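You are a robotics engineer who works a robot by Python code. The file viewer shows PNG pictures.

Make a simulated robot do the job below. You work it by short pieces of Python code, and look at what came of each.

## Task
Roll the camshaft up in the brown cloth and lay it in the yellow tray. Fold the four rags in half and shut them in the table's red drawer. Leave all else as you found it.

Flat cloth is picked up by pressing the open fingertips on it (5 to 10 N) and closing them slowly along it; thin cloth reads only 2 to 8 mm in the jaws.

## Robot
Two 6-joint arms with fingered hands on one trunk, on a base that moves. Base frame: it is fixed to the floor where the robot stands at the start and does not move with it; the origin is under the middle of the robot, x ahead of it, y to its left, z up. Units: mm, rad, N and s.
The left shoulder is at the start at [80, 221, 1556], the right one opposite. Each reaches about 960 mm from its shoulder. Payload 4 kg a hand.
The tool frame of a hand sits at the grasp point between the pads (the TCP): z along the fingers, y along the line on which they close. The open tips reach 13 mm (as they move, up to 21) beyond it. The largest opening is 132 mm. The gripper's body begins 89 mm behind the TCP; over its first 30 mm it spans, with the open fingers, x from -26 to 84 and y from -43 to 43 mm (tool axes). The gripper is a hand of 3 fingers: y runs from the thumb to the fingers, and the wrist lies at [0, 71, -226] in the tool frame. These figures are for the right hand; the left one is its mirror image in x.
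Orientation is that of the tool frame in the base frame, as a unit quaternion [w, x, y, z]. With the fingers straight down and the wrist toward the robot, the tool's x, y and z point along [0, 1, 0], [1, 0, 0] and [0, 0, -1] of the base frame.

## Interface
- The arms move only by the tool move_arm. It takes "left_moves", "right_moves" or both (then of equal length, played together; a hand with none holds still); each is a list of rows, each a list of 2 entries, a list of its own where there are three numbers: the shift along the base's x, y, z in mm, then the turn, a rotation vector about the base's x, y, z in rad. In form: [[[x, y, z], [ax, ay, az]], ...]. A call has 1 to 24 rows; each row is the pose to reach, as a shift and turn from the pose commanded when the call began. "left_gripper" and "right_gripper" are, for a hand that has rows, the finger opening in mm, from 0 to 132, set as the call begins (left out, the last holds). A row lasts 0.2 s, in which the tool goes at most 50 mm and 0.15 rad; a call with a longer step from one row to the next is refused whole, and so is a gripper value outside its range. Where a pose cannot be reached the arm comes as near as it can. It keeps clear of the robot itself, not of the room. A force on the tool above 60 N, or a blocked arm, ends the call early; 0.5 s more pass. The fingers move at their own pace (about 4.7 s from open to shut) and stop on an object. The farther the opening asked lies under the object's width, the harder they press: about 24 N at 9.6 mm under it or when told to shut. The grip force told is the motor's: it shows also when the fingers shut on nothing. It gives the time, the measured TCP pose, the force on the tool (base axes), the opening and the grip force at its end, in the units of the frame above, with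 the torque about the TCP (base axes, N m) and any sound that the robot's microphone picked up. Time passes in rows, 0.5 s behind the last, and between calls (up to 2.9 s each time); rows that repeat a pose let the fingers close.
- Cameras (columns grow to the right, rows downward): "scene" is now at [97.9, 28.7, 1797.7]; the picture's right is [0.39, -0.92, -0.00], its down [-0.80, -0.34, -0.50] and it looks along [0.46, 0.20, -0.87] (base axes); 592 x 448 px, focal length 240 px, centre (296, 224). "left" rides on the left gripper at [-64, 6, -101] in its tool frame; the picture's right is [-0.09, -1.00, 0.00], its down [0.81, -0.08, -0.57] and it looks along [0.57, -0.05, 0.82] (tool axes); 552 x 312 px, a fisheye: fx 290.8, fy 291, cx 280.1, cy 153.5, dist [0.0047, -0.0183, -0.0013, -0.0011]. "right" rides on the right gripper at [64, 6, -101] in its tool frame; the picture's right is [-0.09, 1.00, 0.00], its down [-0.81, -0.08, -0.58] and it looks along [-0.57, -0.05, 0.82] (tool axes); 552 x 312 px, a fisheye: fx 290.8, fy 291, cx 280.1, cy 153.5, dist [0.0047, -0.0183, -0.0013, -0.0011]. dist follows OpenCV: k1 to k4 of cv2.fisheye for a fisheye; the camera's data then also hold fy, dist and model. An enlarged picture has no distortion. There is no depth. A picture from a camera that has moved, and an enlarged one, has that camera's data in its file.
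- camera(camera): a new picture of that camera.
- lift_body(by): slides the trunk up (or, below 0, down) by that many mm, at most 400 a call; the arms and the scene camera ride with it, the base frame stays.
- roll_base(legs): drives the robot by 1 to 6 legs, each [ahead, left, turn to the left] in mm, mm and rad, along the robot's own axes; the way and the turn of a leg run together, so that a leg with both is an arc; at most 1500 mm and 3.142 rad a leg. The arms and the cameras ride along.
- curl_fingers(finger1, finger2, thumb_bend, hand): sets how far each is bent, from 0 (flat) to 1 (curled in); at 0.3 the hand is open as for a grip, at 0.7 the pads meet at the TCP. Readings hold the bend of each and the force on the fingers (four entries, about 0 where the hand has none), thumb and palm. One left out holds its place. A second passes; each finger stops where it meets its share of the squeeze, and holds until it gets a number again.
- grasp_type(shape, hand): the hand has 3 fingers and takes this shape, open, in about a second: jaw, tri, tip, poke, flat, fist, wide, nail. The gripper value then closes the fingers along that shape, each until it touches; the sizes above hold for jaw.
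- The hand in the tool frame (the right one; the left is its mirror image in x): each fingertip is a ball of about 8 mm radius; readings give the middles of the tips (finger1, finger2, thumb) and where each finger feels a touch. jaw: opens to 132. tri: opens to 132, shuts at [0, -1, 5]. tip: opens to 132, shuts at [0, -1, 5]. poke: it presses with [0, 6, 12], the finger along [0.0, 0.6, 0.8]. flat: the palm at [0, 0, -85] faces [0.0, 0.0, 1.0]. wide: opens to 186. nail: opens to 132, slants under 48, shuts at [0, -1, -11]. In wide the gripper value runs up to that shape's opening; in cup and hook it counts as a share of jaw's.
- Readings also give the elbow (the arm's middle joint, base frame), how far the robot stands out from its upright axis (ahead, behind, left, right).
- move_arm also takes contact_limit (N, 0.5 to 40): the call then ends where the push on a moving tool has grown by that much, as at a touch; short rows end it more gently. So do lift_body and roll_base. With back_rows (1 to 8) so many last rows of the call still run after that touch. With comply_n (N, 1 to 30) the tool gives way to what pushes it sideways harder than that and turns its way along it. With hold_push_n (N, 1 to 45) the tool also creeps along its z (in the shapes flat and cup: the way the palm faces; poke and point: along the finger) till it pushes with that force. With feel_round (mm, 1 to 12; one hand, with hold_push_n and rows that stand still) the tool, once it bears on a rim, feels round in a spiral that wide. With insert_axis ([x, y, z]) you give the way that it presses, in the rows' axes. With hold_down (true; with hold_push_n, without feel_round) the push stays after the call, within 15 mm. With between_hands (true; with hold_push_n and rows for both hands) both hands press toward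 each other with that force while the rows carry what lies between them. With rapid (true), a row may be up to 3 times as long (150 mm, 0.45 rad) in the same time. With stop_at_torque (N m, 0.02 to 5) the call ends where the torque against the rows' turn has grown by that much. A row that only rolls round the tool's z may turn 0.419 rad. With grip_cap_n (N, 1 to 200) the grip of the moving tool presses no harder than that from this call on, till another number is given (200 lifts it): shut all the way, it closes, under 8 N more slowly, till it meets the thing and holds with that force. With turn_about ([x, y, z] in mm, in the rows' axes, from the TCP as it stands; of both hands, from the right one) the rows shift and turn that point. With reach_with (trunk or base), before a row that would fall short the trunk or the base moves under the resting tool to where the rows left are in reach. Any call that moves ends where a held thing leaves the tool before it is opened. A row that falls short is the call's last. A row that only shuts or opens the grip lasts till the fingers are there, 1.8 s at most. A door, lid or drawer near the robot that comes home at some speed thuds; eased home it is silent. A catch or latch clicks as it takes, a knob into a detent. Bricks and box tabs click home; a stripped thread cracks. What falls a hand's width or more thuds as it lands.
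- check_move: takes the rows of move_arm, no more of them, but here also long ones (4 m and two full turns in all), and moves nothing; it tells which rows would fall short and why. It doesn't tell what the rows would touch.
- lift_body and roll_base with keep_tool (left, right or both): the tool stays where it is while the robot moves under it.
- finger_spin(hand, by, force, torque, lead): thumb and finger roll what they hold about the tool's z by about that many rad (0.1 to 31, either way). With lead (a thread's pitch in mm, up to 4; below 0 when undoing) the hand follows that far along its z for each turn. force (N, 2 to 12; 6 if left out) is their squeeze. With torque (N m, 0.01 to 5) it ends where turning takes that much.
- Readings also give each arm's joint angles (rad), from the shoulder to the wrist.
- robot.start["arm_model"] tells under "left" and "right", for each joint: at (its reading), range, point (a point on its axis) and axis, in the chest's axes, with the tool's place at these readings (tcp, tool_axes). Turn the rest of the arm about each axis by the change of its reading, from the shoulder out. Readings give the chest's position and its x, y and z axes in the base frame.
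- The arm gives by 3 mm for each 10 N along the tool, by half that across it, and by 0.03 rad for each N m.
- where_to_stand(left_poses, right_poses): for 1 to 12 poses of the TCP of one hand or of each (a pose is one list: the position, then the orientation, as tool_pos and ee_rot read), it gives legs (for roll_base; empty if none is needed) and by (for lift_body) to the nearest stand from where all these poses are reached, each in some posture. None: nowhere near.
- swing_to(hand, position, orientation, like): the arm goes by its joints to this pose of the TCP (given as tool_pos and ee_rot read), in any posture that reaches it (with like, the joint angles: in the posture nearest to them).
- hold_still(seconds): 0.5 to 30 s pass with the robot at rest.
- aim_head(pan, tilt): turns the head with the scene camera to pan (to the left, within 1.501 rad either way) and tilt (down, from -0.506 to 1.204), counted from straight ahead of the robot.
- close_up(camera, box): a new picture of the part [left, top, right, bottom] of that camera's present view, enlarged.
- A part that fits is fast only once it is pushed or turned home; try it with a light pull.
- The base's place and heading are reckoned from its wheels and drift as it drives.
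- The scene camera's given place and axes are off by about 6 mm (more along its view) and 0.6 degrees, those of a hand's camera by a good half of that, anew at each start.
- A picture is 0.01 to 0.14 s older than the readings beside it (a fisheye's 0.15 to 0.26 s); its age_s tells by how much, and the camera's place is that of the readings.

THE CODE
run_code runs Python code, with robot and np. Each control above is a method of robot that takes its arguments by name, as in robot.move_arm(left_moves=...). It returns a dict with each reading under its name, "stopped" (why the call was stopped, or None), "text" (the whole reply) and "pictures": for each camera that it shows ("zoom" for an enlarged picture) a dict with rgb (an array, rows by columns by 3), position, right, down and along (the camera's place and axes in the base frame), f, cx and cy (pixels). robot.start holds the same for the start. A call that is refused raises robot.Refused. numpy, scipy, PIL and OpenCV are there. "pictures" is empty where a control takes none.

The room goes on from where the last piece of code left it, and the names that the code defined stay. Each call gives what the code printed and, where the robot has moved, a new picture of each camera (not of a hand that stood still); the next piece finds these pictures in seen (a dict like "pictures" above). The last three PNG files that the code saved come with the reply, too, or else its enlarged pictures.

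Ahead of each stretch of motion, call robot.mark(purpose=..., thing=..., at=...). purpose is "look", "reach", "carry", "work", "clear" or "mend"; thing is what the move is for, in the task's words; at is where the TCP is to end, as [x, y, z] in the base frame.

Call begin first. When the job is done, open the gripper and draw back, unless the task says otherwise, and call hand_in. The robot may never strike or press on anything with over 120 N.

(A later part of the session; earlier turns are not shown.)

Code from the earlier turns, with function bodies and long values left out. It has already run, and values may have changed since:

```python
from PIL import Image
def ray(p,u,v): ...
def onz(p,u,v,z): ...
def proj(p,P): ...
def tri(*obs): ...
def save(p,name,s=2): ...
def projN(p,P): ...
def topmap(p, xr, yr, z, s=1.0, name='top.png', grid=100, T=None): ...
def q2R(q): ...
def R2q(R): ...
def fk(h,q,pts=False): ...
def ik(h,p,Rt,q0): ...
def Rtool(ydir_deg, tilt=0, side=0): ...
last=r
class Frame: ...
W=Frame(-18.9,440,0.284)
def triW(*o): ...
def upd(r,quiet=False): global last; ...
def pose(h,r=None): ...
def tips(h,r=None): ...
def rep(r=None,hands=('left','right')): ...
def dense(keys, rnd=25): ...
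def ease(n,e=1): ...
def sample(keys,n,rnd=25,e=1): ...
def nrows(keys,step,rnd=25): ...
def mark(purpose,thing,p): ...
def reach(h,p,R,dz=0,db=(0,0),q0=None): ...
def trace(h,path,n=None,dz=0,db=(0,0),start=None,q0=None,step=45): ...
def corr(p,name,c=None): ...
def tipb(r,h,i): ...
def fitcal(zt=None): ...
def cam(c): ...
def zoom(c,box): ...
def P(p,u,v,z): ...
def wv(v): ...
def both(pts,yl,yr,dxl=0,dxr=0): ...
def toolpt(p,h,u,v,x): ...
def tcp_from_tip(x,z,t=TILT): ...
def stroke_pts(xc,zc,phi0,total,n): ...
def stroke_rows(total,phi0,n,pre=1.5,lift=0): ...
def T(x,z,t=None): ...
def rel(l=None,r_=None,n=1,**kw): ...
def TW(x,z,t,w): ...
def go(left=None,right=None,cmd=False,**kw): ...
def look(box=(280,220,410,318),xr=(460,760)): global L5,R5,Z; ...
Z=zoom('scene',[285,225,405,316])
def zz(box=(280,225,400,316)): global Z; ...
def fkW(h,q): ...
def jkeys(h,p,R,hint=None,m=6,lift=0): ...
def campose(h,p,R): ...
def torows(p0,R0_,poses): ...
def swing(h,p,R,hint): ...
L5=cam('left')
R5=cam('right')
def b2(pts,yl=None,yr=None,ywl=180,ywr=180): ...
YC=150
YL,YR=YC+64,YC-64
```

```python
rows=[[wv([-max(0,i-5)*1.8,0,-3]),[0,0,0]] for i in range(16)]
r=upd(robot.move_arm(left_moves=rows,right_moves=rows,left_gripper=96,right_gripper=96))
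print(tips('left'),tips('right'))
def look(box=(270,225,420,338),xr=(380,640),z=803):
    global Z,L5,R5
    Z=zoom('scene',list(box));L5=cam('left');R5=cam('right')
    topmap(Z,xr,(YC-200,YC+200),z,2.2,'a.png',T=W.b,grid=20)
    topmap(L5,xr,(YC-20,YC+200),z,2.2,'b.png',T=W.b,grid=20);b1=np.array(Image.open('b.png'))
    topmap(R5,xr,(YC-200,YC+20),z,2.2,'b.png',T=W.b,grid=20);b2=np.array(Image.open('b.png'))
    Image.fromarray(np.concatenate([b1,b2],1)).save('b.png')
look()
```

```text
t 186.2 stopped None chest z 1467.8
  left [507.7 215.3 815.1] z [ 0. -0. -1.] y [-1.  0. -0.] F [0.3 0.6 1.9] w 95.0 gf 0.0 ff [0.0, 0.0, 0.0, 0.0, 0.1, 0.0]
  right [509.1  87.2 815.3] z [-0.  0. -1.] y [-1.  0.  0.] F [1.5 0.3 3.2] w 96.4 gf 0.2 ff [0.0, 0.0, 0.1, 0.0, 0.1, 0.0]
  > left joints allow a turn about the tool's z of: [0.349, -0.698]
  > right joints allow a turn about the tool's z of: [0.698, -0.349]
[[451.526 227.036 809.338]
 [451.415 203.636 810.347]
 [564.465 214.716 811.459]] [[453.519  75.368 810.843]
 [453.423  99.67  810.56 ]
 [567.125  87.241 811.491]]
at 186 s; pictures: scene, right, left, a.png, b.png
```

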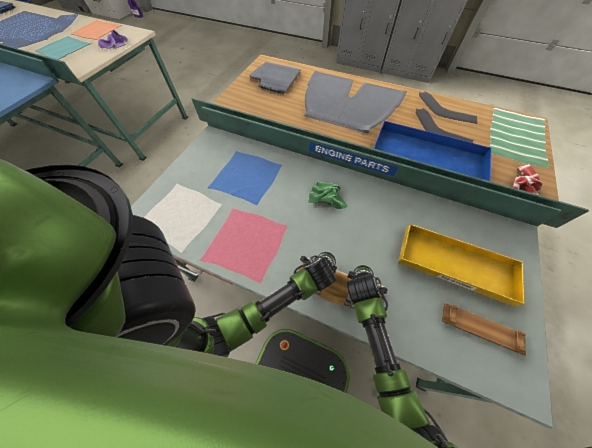

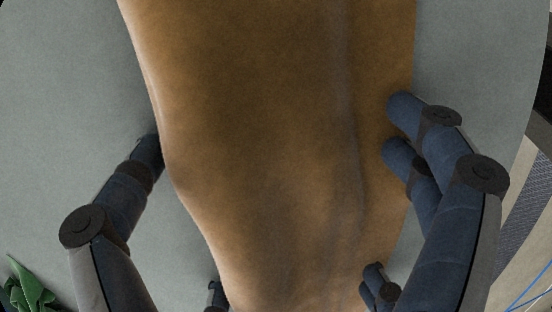

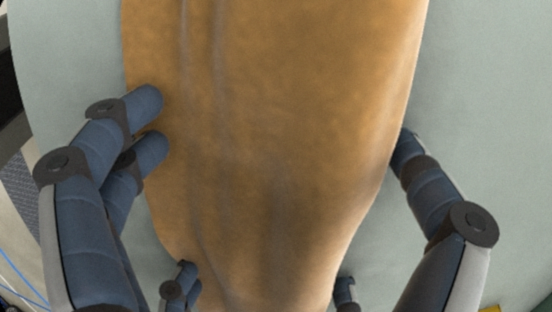

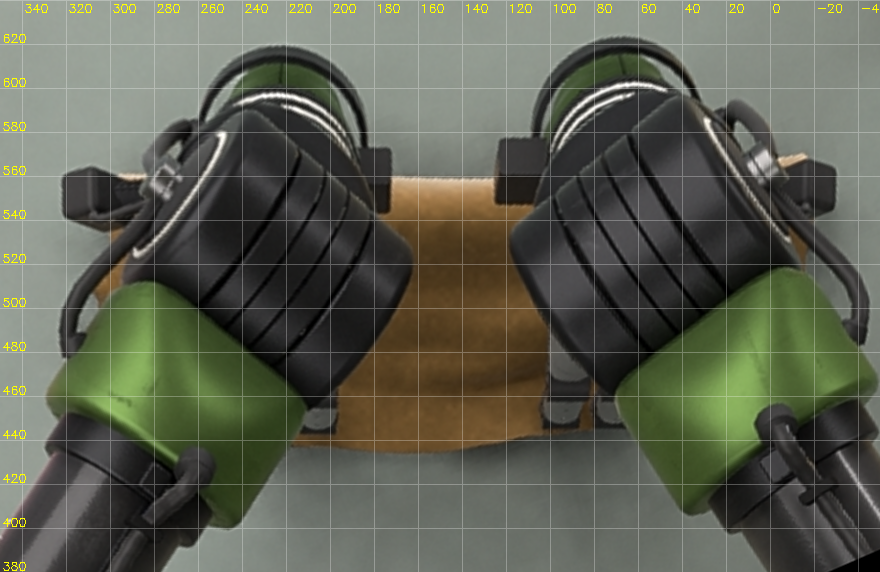

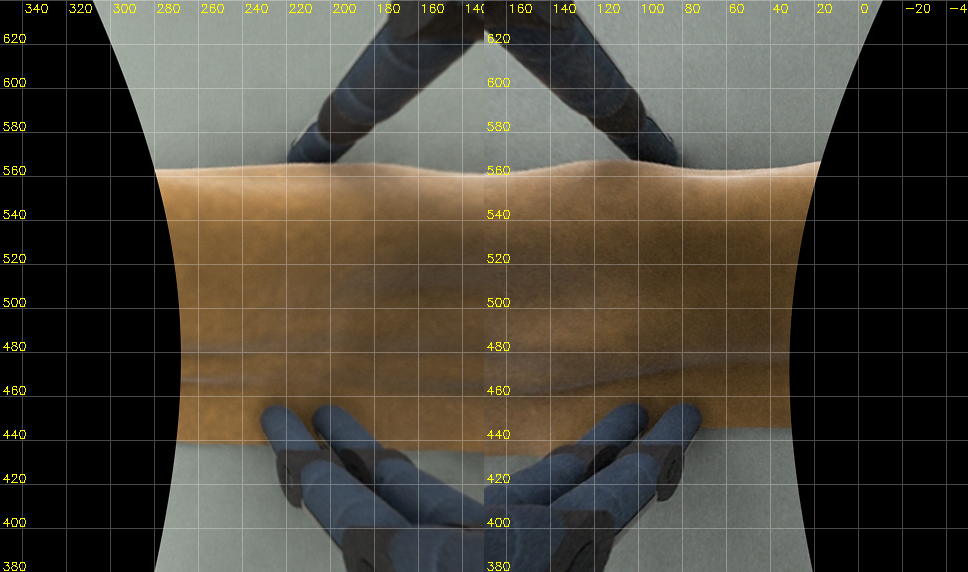

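```python
mark('mend','brown cloth',(650,YR,850))
def FB(x,z): return (x+56.5,z+5.3,0)
ph0=np.radians(-75);xs0=541
r=go(**b2([FB(452,830),FB(490,832),FB(xs0+27*np.sin(ph0),817.5+27*np.cos(ph0))]),step=16,rnd=8,quiet=True)
pts=[FB(xs0+27*(f-ph0)+27*np.sin(f),817.5+27*np.cos(f)-1.5*np.cos(f)**2) for f in np.radians(np.arange(-65,13,11))]
r=go(**b2(pts),cmd=True,step=9,rnd=4)
print(tips('left'),tips('right'));look(xr=(400,680))
```

```text
t 191.6 stopped None chest z 1467.8
  left [645.6 213.1 849.3] z [-0.01 -0.   -1.  ] y [-1.   -0.    0.01] F [-0.3  1.3  6.5] w 94.8 gf 0.1 ff [0.1, 0.0, 0.0, 0.0, 0.0, 0.0]
  right [643.8  85.6 850. ] z [-0.01 -0.01 -1.  ] y [-1.    0.    0.01] F [-1.3 -0.   7.4] w 96.4 gf 0.0 ff [0.0, 0.0, 0.0, 0.0, 0.1, 0.1]
  > left joints allow a turn about the tool's z of: [0.175, -0.698]
  > right joints allow a turn about the tool's z of: [0.524, -0.175]
[[588.166 225.202 843.773]
 [589.442 200.206 844.861]
 [702.316 212.898 844.932]] [[587.256  74.221 844.867]
 [586.963  98.224 845.315]
 [701.766  85.608 846.099]]
at 192 s; pictures: scene, right, left, a.png, b.png
```

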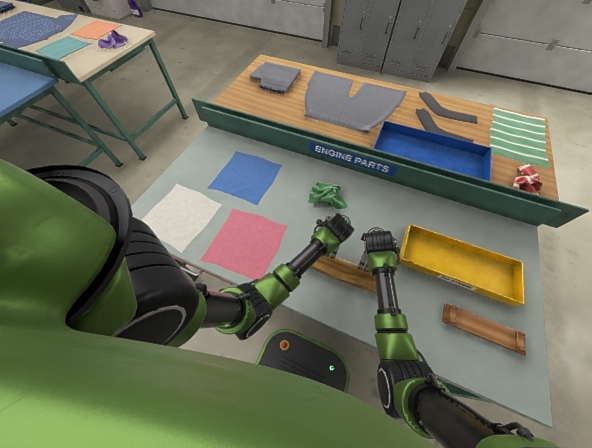

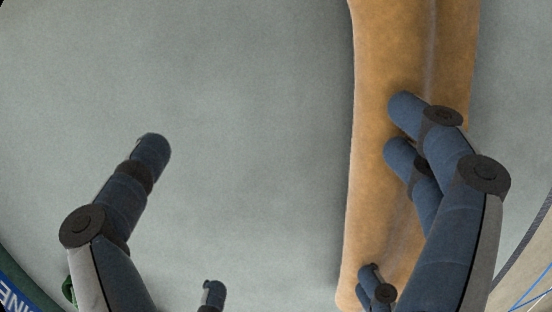

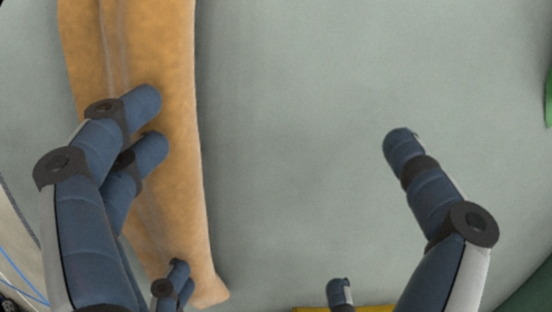

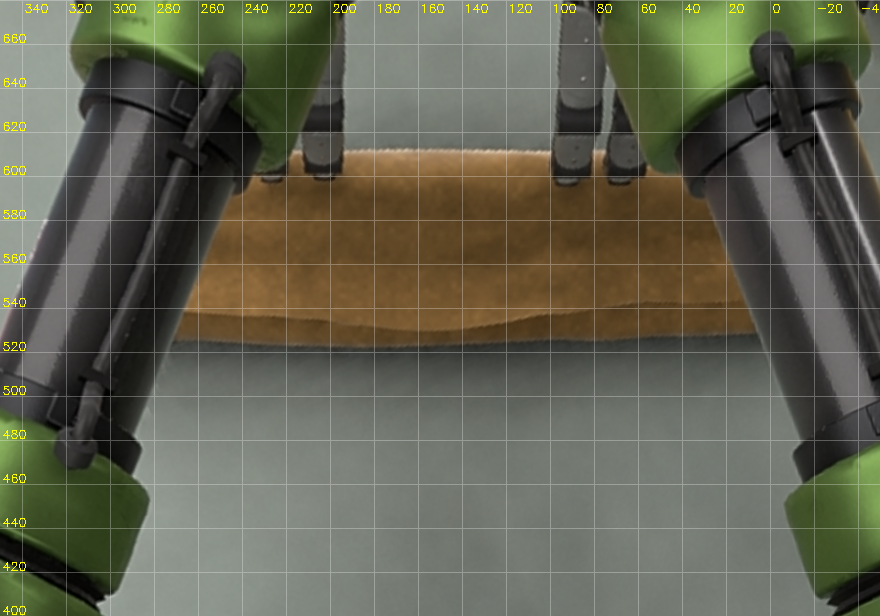

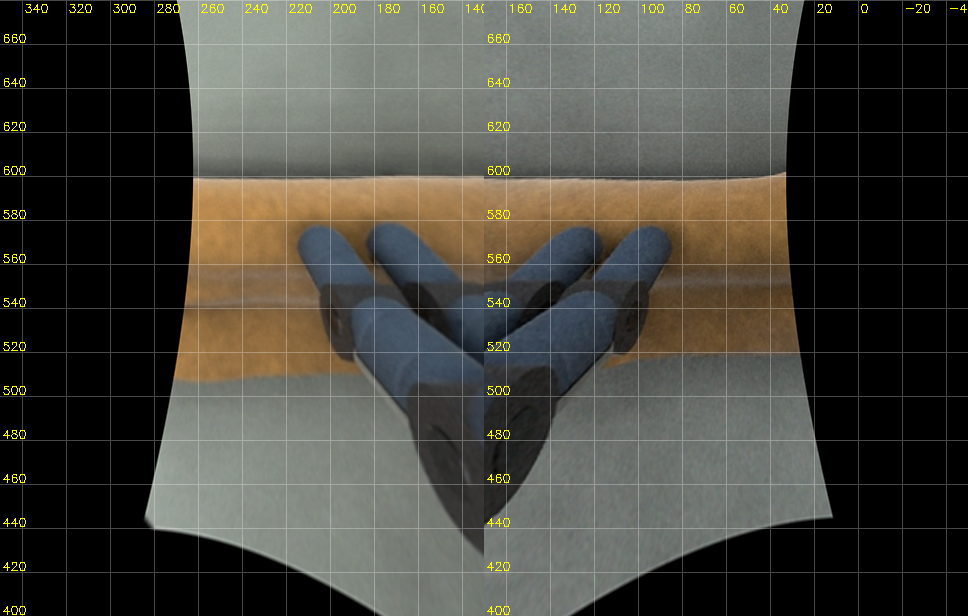

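```python
def fstroke(xs0,p0=-70,p1=14,zc=818.5,pre=1.0):
    ph0=np.radians(p0)
    return [FB(xs0+27*(f-ph0)+27*np.sin(f),zc+27*np.cos(f)-pre*np.cos(f)**2) for f in np.radians(np.linspace(p0,p1,9))]
pts=fstroke(585)
r=go(**b2([FB(586,856),FB(556,852),FB(552,836),pts[0]]),cmd=True,step=15,rnd=8,quiet=True)
r=go(**b2(pts[1:]),cmd=True,step=9,rnd=4)
print(tips('left'),tips('right'));look(box=(275,210,425,323),xr=(480,760))
```

```text
t 196.2 stopped None chest z 1467.8
  left [688.3 213.3 849.1] z [-0.01 -0.   -1.  ] y [-1.   -0.    0.01] F [-0.5  0.6  4. ] w 93.7 gf 0.0 ff [0.0, 0.0, 0.0, 0.0, 0.0, 0.0]
  right [687.6  85.4 850.1] z [-0.   -0.01 -1.  ] y [-1.  0.  0.] F [ 0.2 -0.2  6.6] w 96.8 gf 0.0 ff [0.0, 0.0, 0.1, 0.0, 0.0, 0.1]
  > left joints allow a turn about the tool's z of: [0.175, -0.698]
  > right joints allow a turn about the tool's z of: [0.524, -0.175]
[[630.938 225.331 843.408]
 [632.747 200.939 844.305]
 [745.104 213.211 844.891]] [[631.845  73.738 844.313]
 [630.752  97.945 845.251]
 [745.553  85.33  846.361]]
at 196 s; pictures: scene, right, left, a.png, b.png
```

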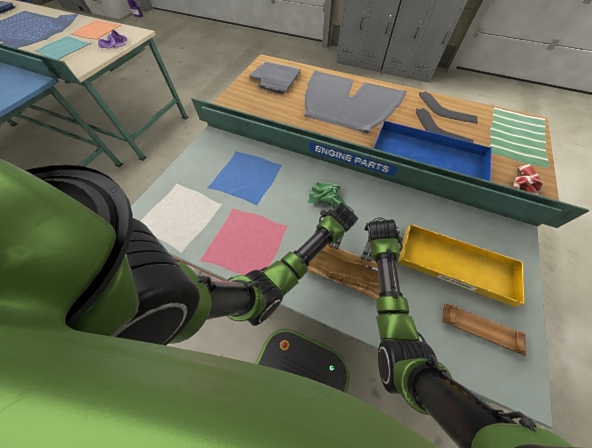

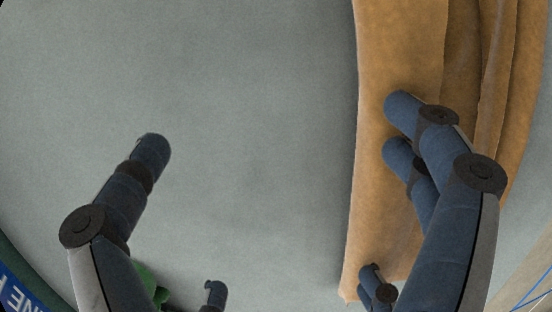

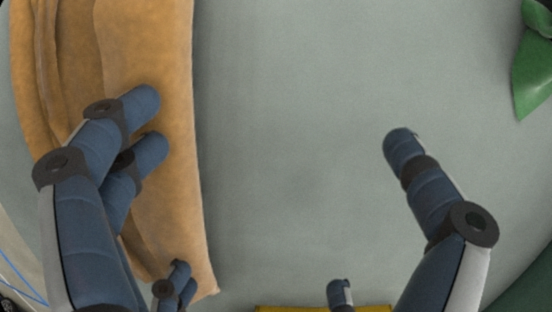

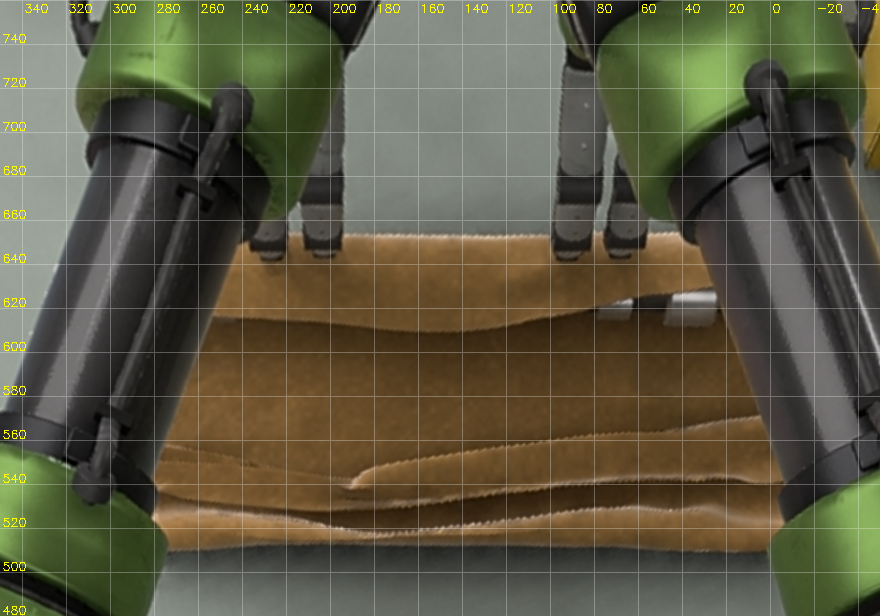

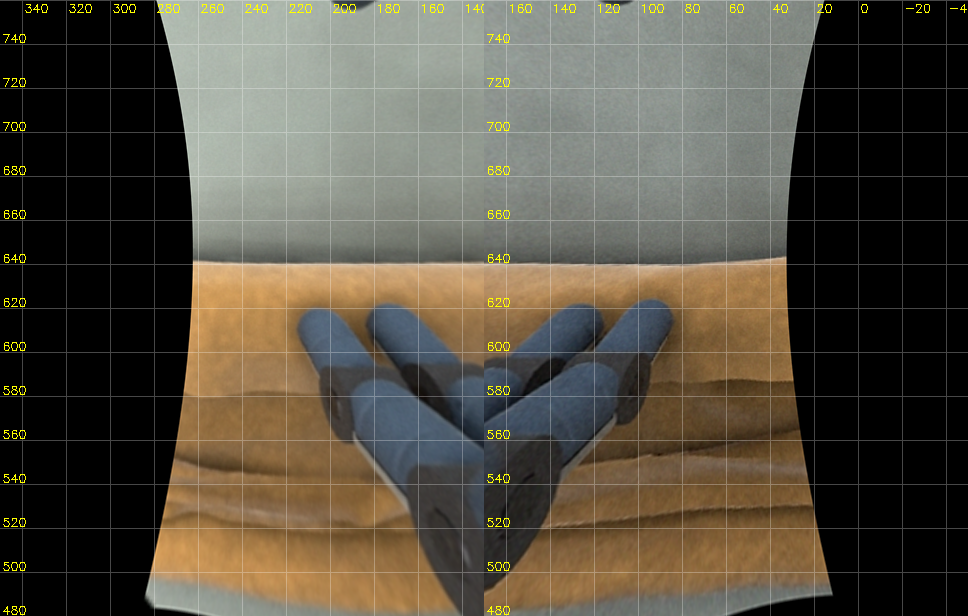

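```python
def gam(p,g=0.7): return np.clip(255*(p['rgb']/255.)**g,0,255).astype('uint8')
Image.fromarray(gam(zoom('scene',[305,240,385,301]))).resize((1184,896),Image.BICUBIC).save('a.png')
Image.fromarray(np.concatenate([gam(zoom('left',[0,0,200,200])),gam(zoom('right',[352,0,552,200]))],1)).save('b.png')
```

```text
at 196 s; pictures: a.png, b.png
```

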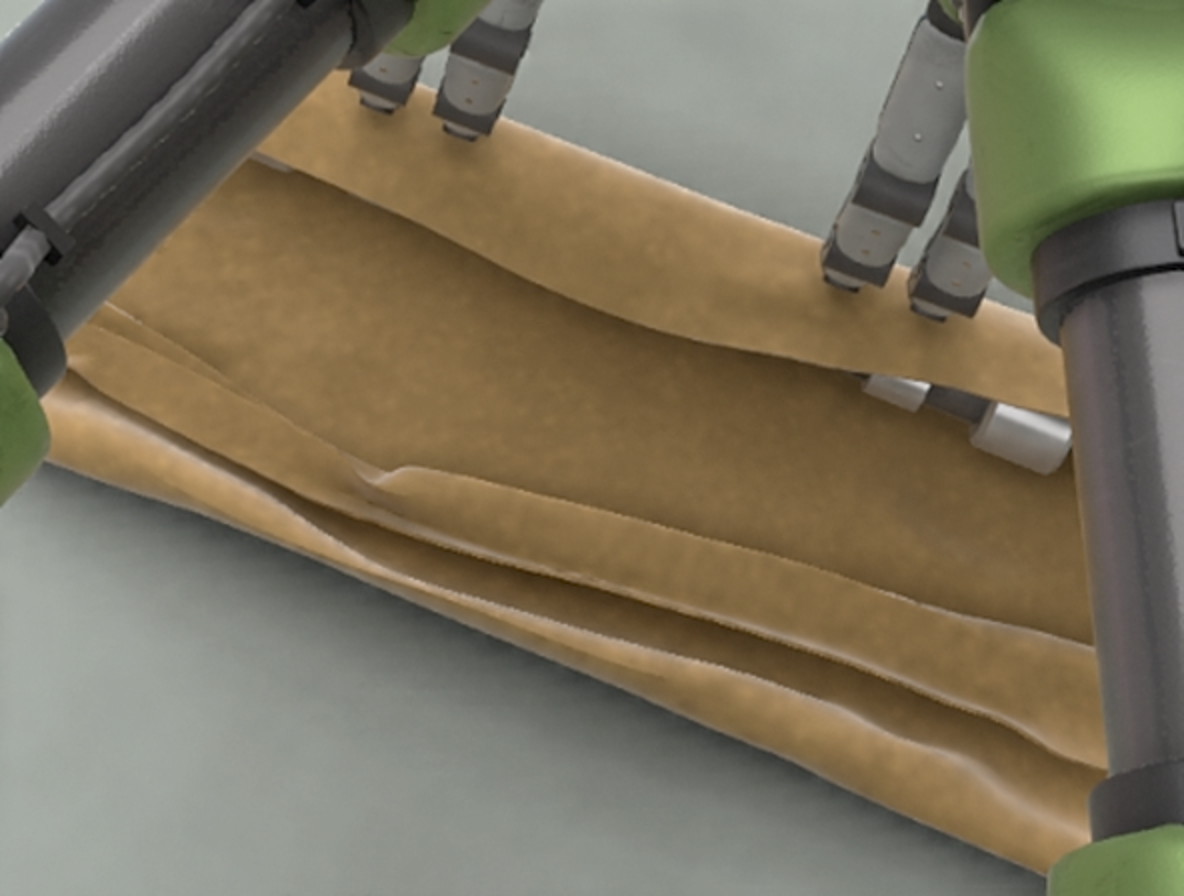

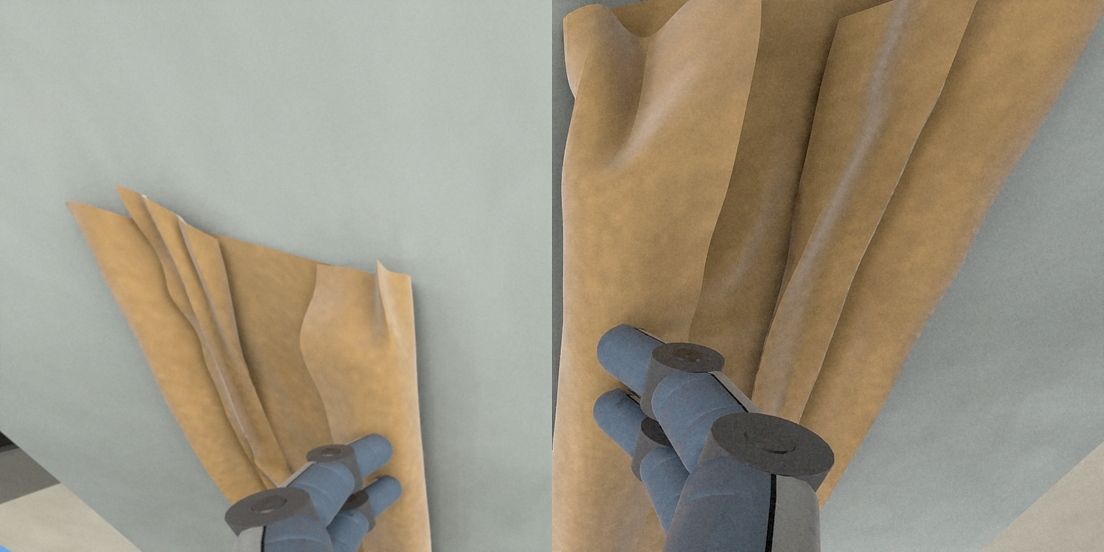

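```python
def FT(x,z,t,w=96):
    p=np.array([x,0,z])-Rtool(180,t)@np.array([0,w/2+8.5,5.2]);return (p[0],p[2],t)
ph0=np.radians(14)
pts=[FB(627+27*(f-ph0)+27*np.sin(f),818.5+27*np.cos(f)-1.0) for f in np.radians([5,-4,-14])]
r=go(**b2(pts),cmd=True,n=3,rnd=0,e=0,quiet=True)
mark('mend','brown cloth',(470,YR,835))
def b3(pl,pr,ywl=180,ywr=180):
    return dict(left=[((x,YL,z),Rtool(ywl,t)) for x,z,t in pl],right=[((x,YR,z),Rtool(ywr,t)) for x,z,t in pr])
r=go(**b3([FT(605,856,-4),FT(545,850,-22),FT(538,824,-23)],[FT(605,856,-4),FT(557,850,-22),FT(552,824,-23)]),cmd=True,step=22,rnd=10)
r=go(**b3([FT(538,811,-23)],[FT(552,811,-23)]),cmd=True,n=3,e=0,contact_limit=3)
print(tips('left'),tips('right'));look(box=(275,220,425,333),xr=(440,720))
```

```text
t 199.8 stopped None chest z 1467.8
  left [589.  213.3 849.5] z [ 0.39 -0.   -0.92] y [-0.92 -0.01 -0.39] F [-0.2  1.   0.8] w 95.9 gf 0.2 ff [0.1, 0.0, 0.0, 0.1, 0.0, 0.0]
  right [601.7  85.6 849.6] z [ 0.4  -0.   -0.92] y [-0.92 -0.   -0.4 ] F [ 0.2  1.5 -0.8] w 95.9 gf 0.1 ff [0.1, 0.0, 0.0, 0.1, 0.0, 0.0]
  > left joints allow a turn about the tool's z of: [0.349, -0.524]
  > right joints allow a turn about the tool's z of: [0.698, -0.349]
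t 201.3 stopped stopped in row 3 (right hand): the force on the tool changed by as much as was asked; the commanded pose now lies on the row's line, as far along as the tool got chest z 1467.7
  left [589.2 213.3 839.2] z [ 0.39  0.   -0.92] y [-0.92 -0.01 -0.39] F [-0.4  0.8  1.3] w 95.7 gf 0.1 ff [0.0, 0.0, 0.1, 0.1, 0.1, 0.1]
  right [601.7  85.6 839.3] z [ 0.39 -0.   -0.92] y [-0.92 -0.   -0.39] F [0.4 1.3 0. ] w 95.5 gf 0.1 ff [0.1, 0.0, 0.0, 0.1, 0.1, 0.0]
  > left joints allow a turn about the tool's z of: [0.349, -0.524]
  > right joints allow a turn about the tool's z of: [0.698, -0.349]
  > stopped in row 3 (right hand): the force on the tool changed by as much as was asked; the commanded pose now lies on the row's line, as far along as the tool got
[[539.855 224.572 811.512]
 [540.01  200.775 812.865]
 [642.982 213.364 857.733]] [[552.205  73.258 812.773]
 [553.     97.657 811.638]
 [656.421  85.904 858.852]]
at 201 s; pictures: scene, right, left, a.png, b.png
```

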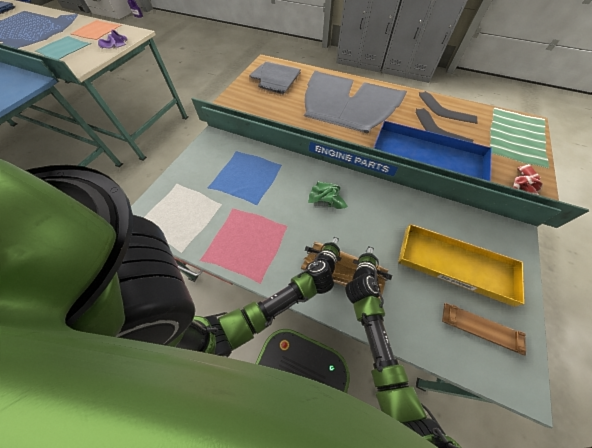

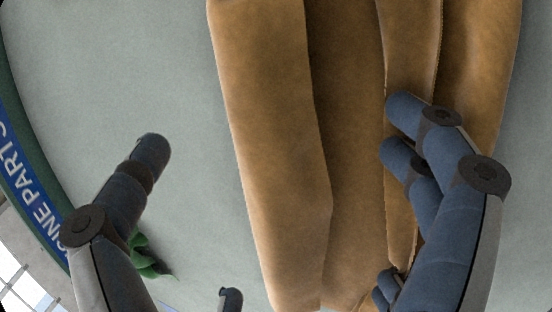

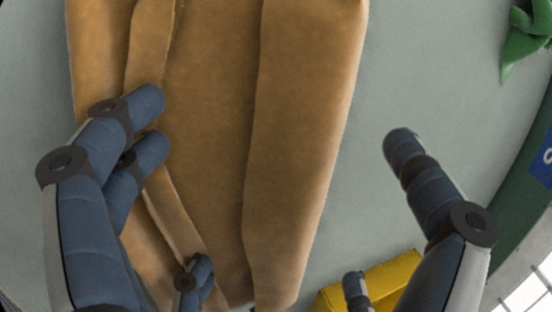

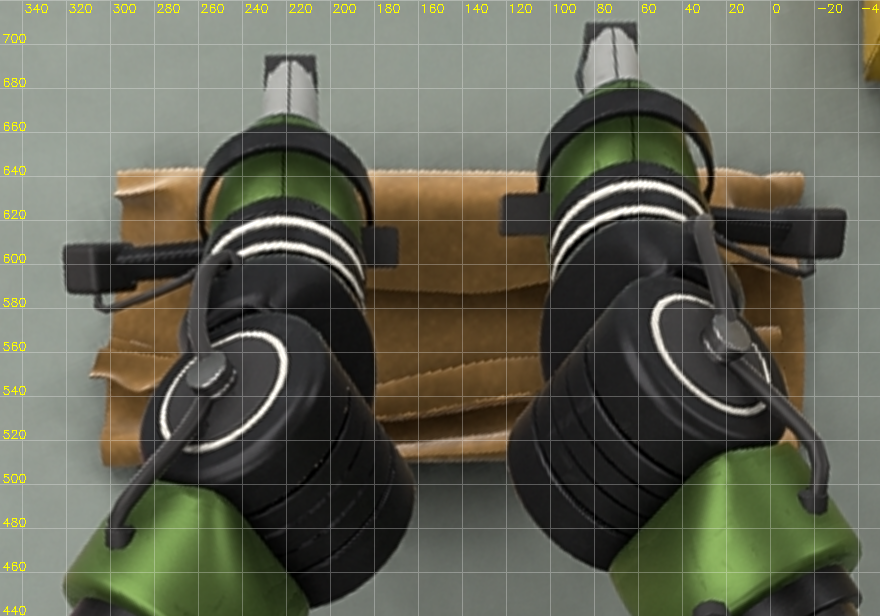

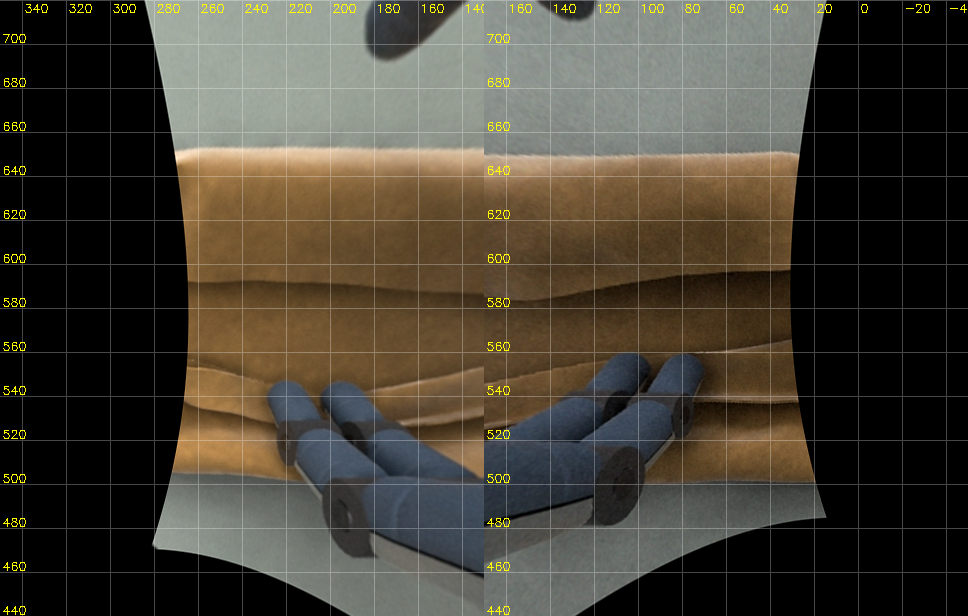

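```python
r=rel([-70,0,-0.8],[-76,0,-0.8],n=7)
print(tips('left'),tips('right'));look(box=(270,225,420,338),xr=(380,680))
```

```text
t 203.4 stopped None chest z 1467.8
  left [518.8 213.8 838.6] z [ 0.39 -0.   -0.92] y [-0.92 -0.01 -0.39] F [0.  0.8 0.8] w 94.2 gf 0.1 ff [0.0, 0.0, 0.1, 0.0, 0.0, 0.0]
  right [525.3  85.5 839.4] z [ 0.39 -0.   -0.92] y [-0.92 -0.   -0.39] F [1.6 2.  1.5] w 95.9 gf 0.0 ff [0.0, 0.1, 0.1, 0.0, 0.1, 0.0]
  > left joints allow a turn about the tool's z of: [0.349, -0.698]
  > right joints allow a turn about the tool's z of: [0.698, -0.349]
[[468.649 225.784 812.637]
 [469.669 201.288 812.226]
 [572.593 213.915 857.197]] [[477.584  73.708 812.218]
 [476.74   97.206 811.782]
 [580.032  85.643 858.956]]
at 204 s; pictures: scene, right, left, a.png, b.png
```

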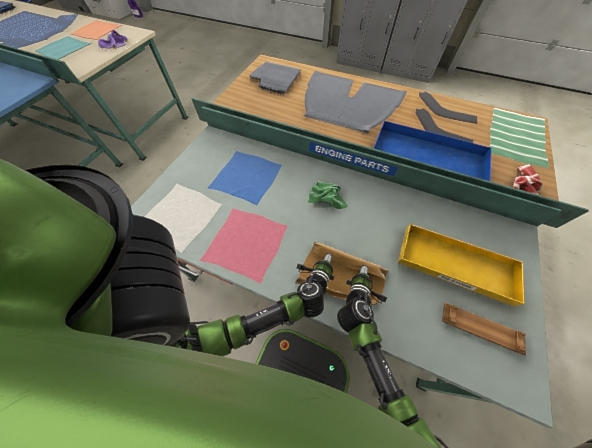

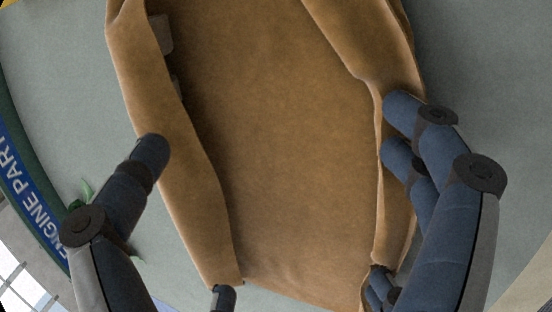

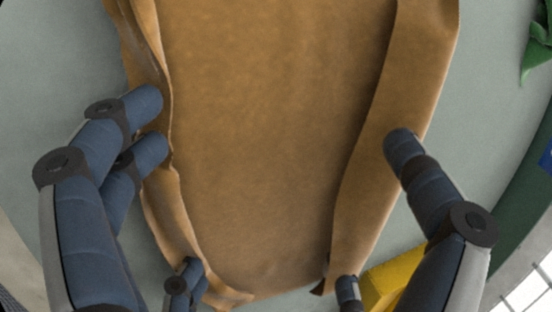

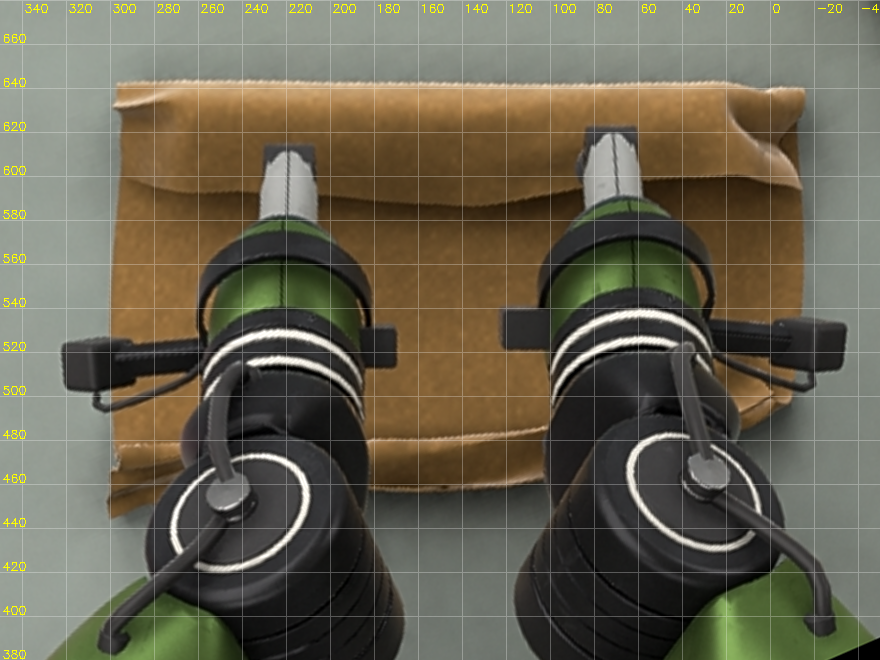

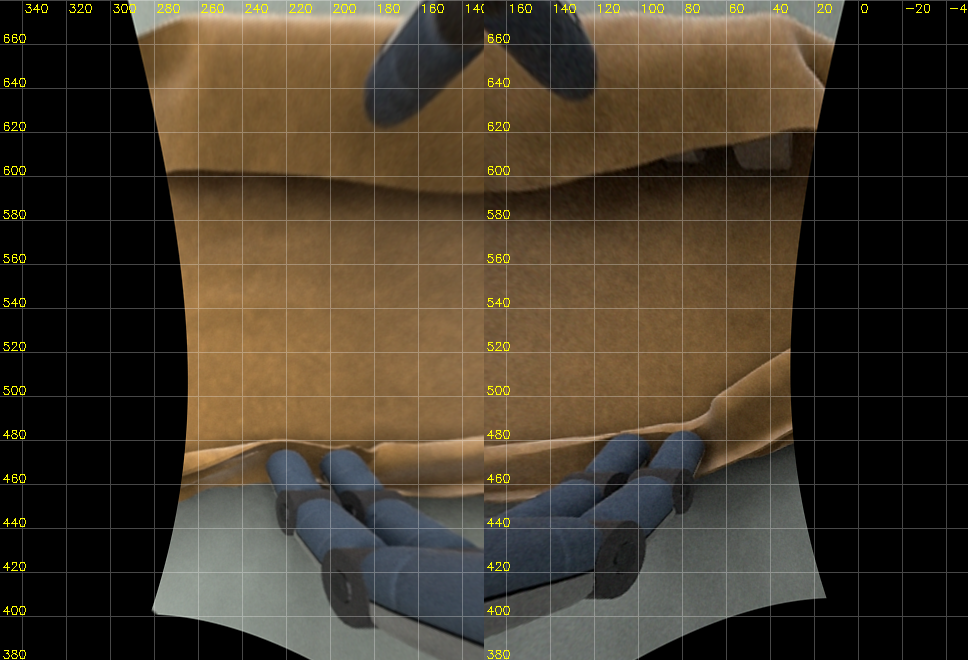

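```python
r=rel([-46,0,-0.5],[-52,0,-0.5],n=5)
print(tips('left'),tips('right'));look(box=(270,235,420,348),xr=(360,660))
```

```text
t 205.3 stopped None chest z 1467.7
  left [472.5 213.6 838.5] z [ 0.39  0.   -0.92] y [-0.92 -0.01 -0.39] F [0.2 0.5 0.9] w 95.3 gf 0.2 ff [0.0, 0.0, 0.0, 0.1, 0.1, 0.0]
  right [473.3  85.2 838.5] z [ 0.4  -0.   -0.92] y [-0.92 -0.   -0.4 ] F [ 0.9  0.9 -1. ] w 95.7 gf 0.0 ff [0.0, 0.0, 0.1, 0.0, 0.0, 0.1]
  > left joints allow a turn about the tool's z of: [0.524, -0.698]
  > right joints allow a turn about the tool's z of: [0.524, -0.524]
[[422.367 225.572 812.473]
 [424.85  200.986 811.675]
 [526.243 213.675 857.181]] [[423.639  73.279 812.106]
 [424.801  96.877 810.82 ]
 [528.021  85.284 858.142]]
at 205 s; pictures: scene, right, left, a.png, b.png
```

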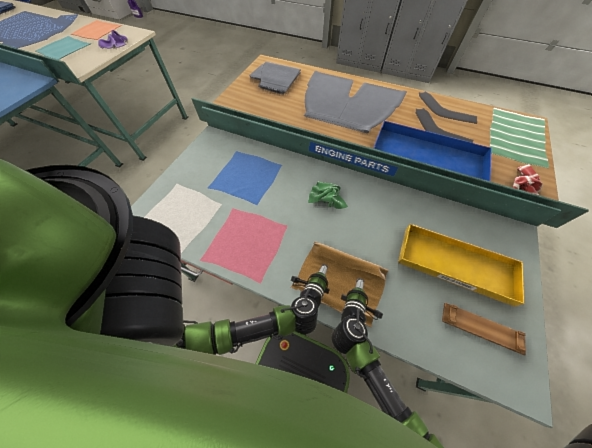

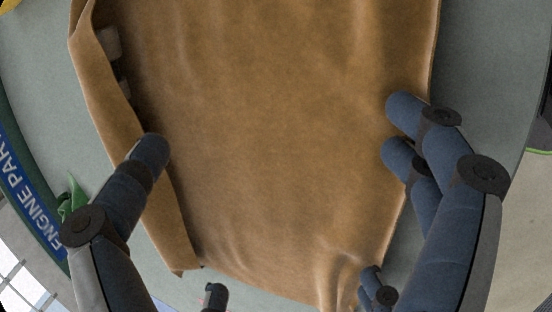

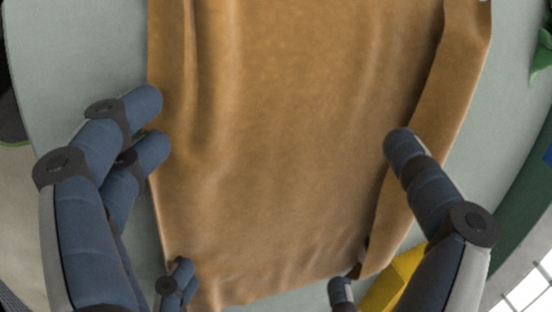

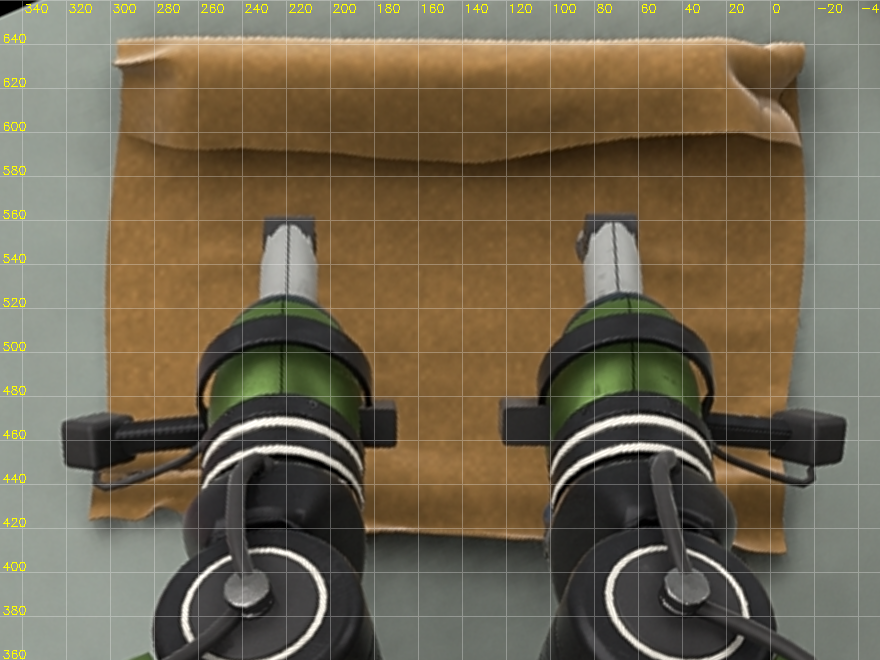

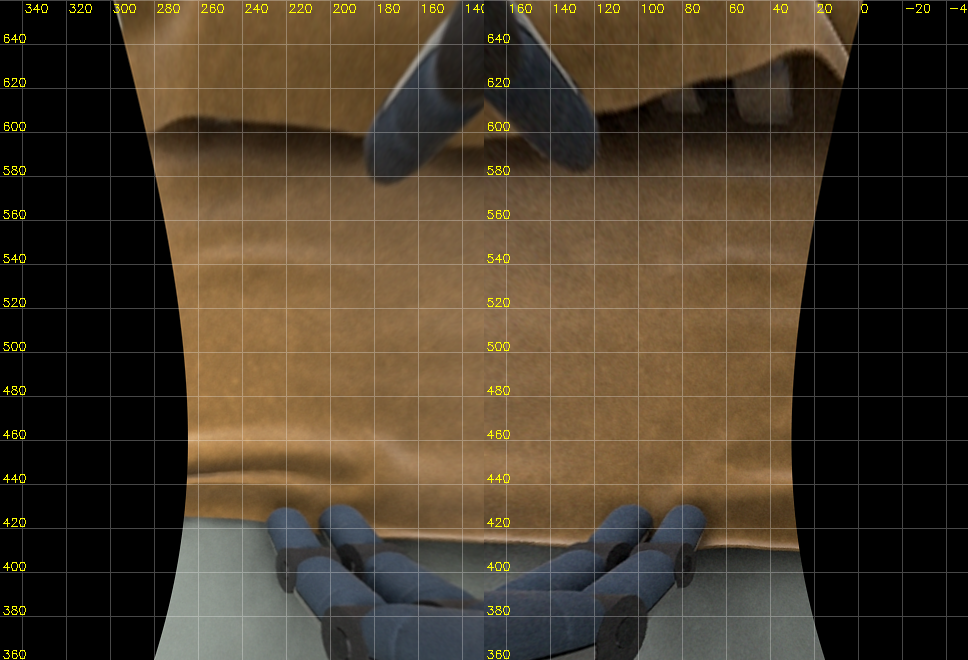

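```python
YL,YR=143+64,143-64
WO=44
def NF(x,z,t=0,w=None): return FT(x,z,t,WO if w is None else w)      # TCP from near finger ball
def TH(x,z,t=0,w=None):
    w=WO if w is None else w;p=np.array([x,0,z])-Rtool(180,t)@np.array([0,-(w/2+8.7),3.8]);return (p[0],p[2],t)
def arc(F,xs0,p0,p1,zc=818,rad=26,n=10):
    ph0=np.radians(p0);return [F(xs0+27*(f-ph0)+rad*np.sin(f),zc+rad*np.cos(f)) for f in np.radians(np.linspace(p0,p1,n))]
mark('work','brown cloth',(577,YR,818))
a=arc(NF,615,-12,-100)
r=go(**b2([FT(428,835,-20),NF(540,860,-6),NF(606,860),NF(609.6,849)]),step=24,rnd=12,lg=WO,rg=WO,quiet=True)
r=go(**b2(a),cmd=True,step=8,rnd=4)
print(tips('left'),tips('right'));look(box=(270,225,420,338),xr=(440,680))
Image.fromarray(np.concatenate([gam(L5),gam(R5)],1)).save('c.png')
```

```text
t 210.6 stopped None chest z 1467.7
  left [579.8 206.6 818.1] z [ 0.  0. -1.] y [-1.  0.  0.] F [0.4 0.6 0.7] w 44.9 gf 0.1 ff [0.0, 0.0, 0.0, 0.0, 0.0, 0.0]
  right [578.5  79.4 818. ] z [-0.   -0.01 -1.  ] y [-1.  0.  0.] F [-0.   1.  -0.3] w 44.0 gf 0.0 ff [0.0, 0.1, 0.0, 0.1, 0.1, 0.1]
  > left joints allow a turn about the tool's z of: [0.175, -0.698]
  > right joints allow a turn about the tool's z of: [0.698, -0.175]
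[[549.956 219.102 813.7  ]
 [550.684 195.    813.   ]
 [610.918 206.419 814.3  ]] [[548.377  67.643 812.89 ]
 [548.949  91.84  812.654]
 [609.713  79.463 813.674]]
at 211 s; pictures: scene, right, left, a.png, b.png, c.png
```

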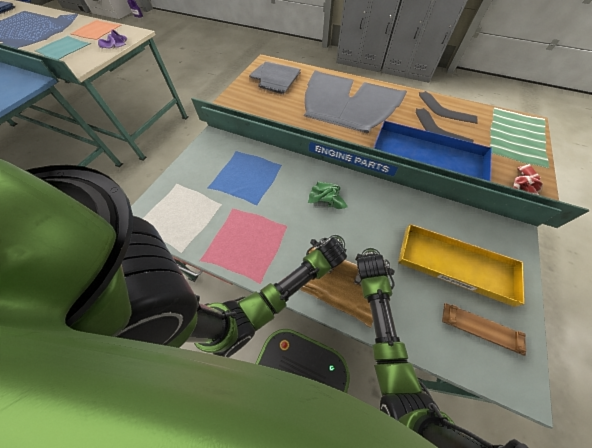

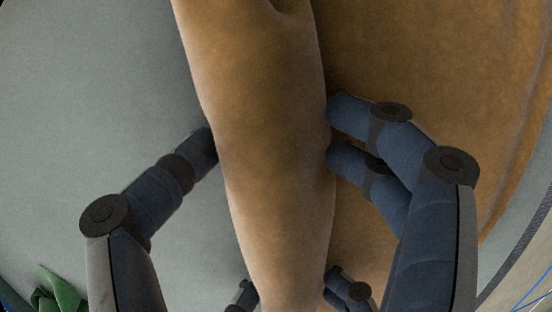

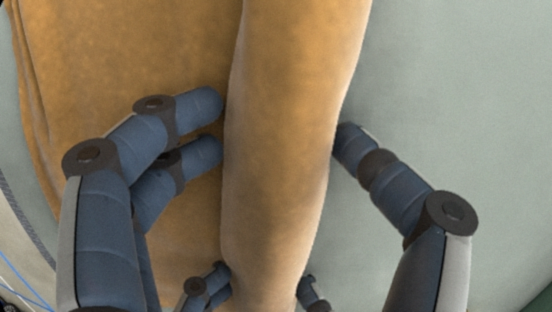

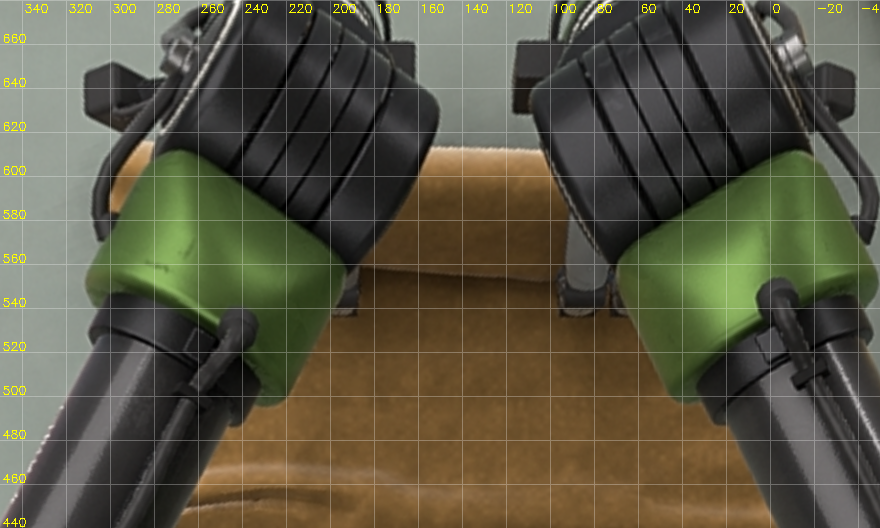

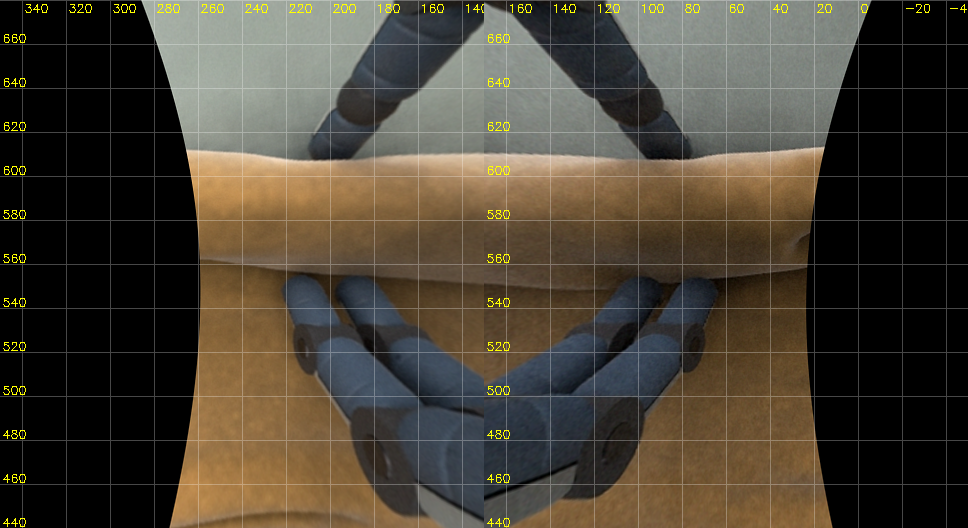

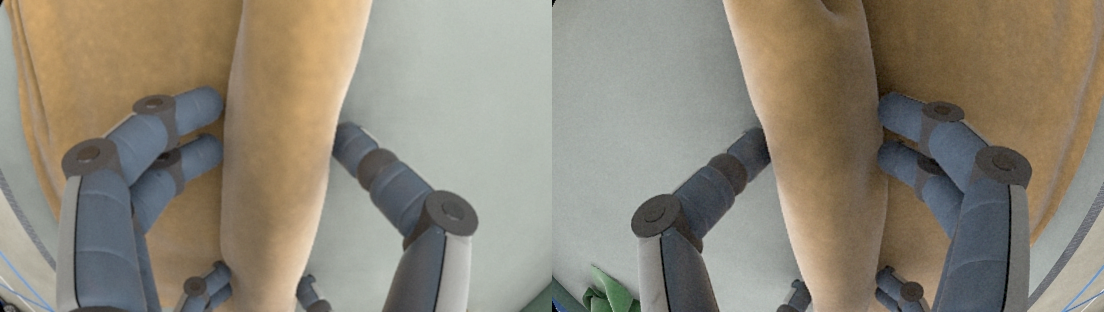

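```python
print(pose('left'),pose('right'))
s=cam('scene'); save(s['rgb'],'s.png') if False else None
from PIL import Image
Image.fromarray(s['rgb']).save('s.png')
l=cam('left'); Image.fromarray(l['rgb']).save('l.png')
r=cam('right'); Image.fromarray(r['rgb']).save('r.png')
```

```text
(array([579.819, 206.613, 818.1  ]), array([[-0.003, -1.   ,  0.   ],
       [-1.   ,  0.003,  0.   ],
       [ 0.   ,  0.   , -1.   ]])) (array([578.516,  79.381, 818.   ]), array([[-0.003, -1.   , -0.001],
       [-1.   ,  0.003, -0.006],
       [ 0.006,  0.001, -1.   ]]))
at 211 s; pictures: s.png, l.png, r.png
```

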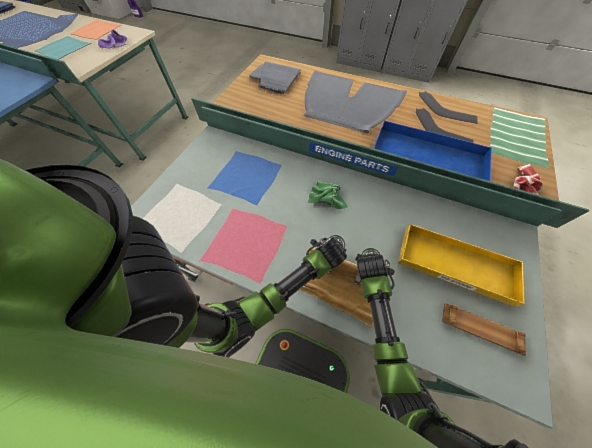

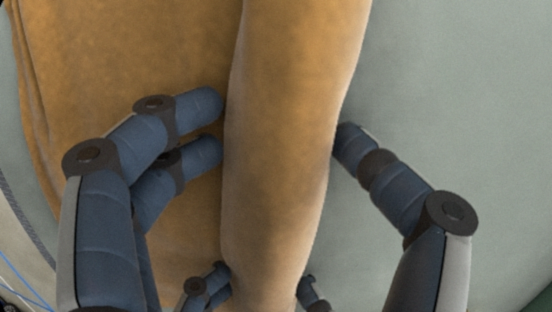

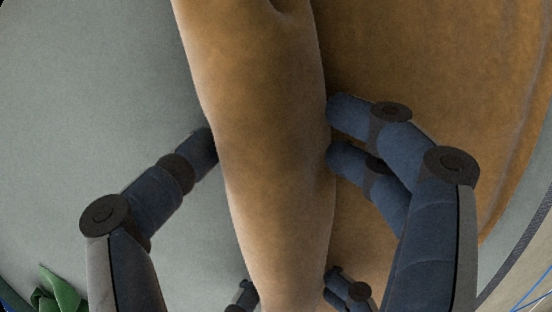

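```python
look(z=818)
print(tips('left'),tips('right'))
```

```text
[[549.956 219.102 813.7  ]
 [550.684 195.    813.   ]
 [610.918 206.419 814.3  ]] [[548.377  67.643 812.89 ]
 [548.949  91.84  812.654]
 [609.713  79.463 813.674]]
at 211 s; pictures: a.png, b.png
```

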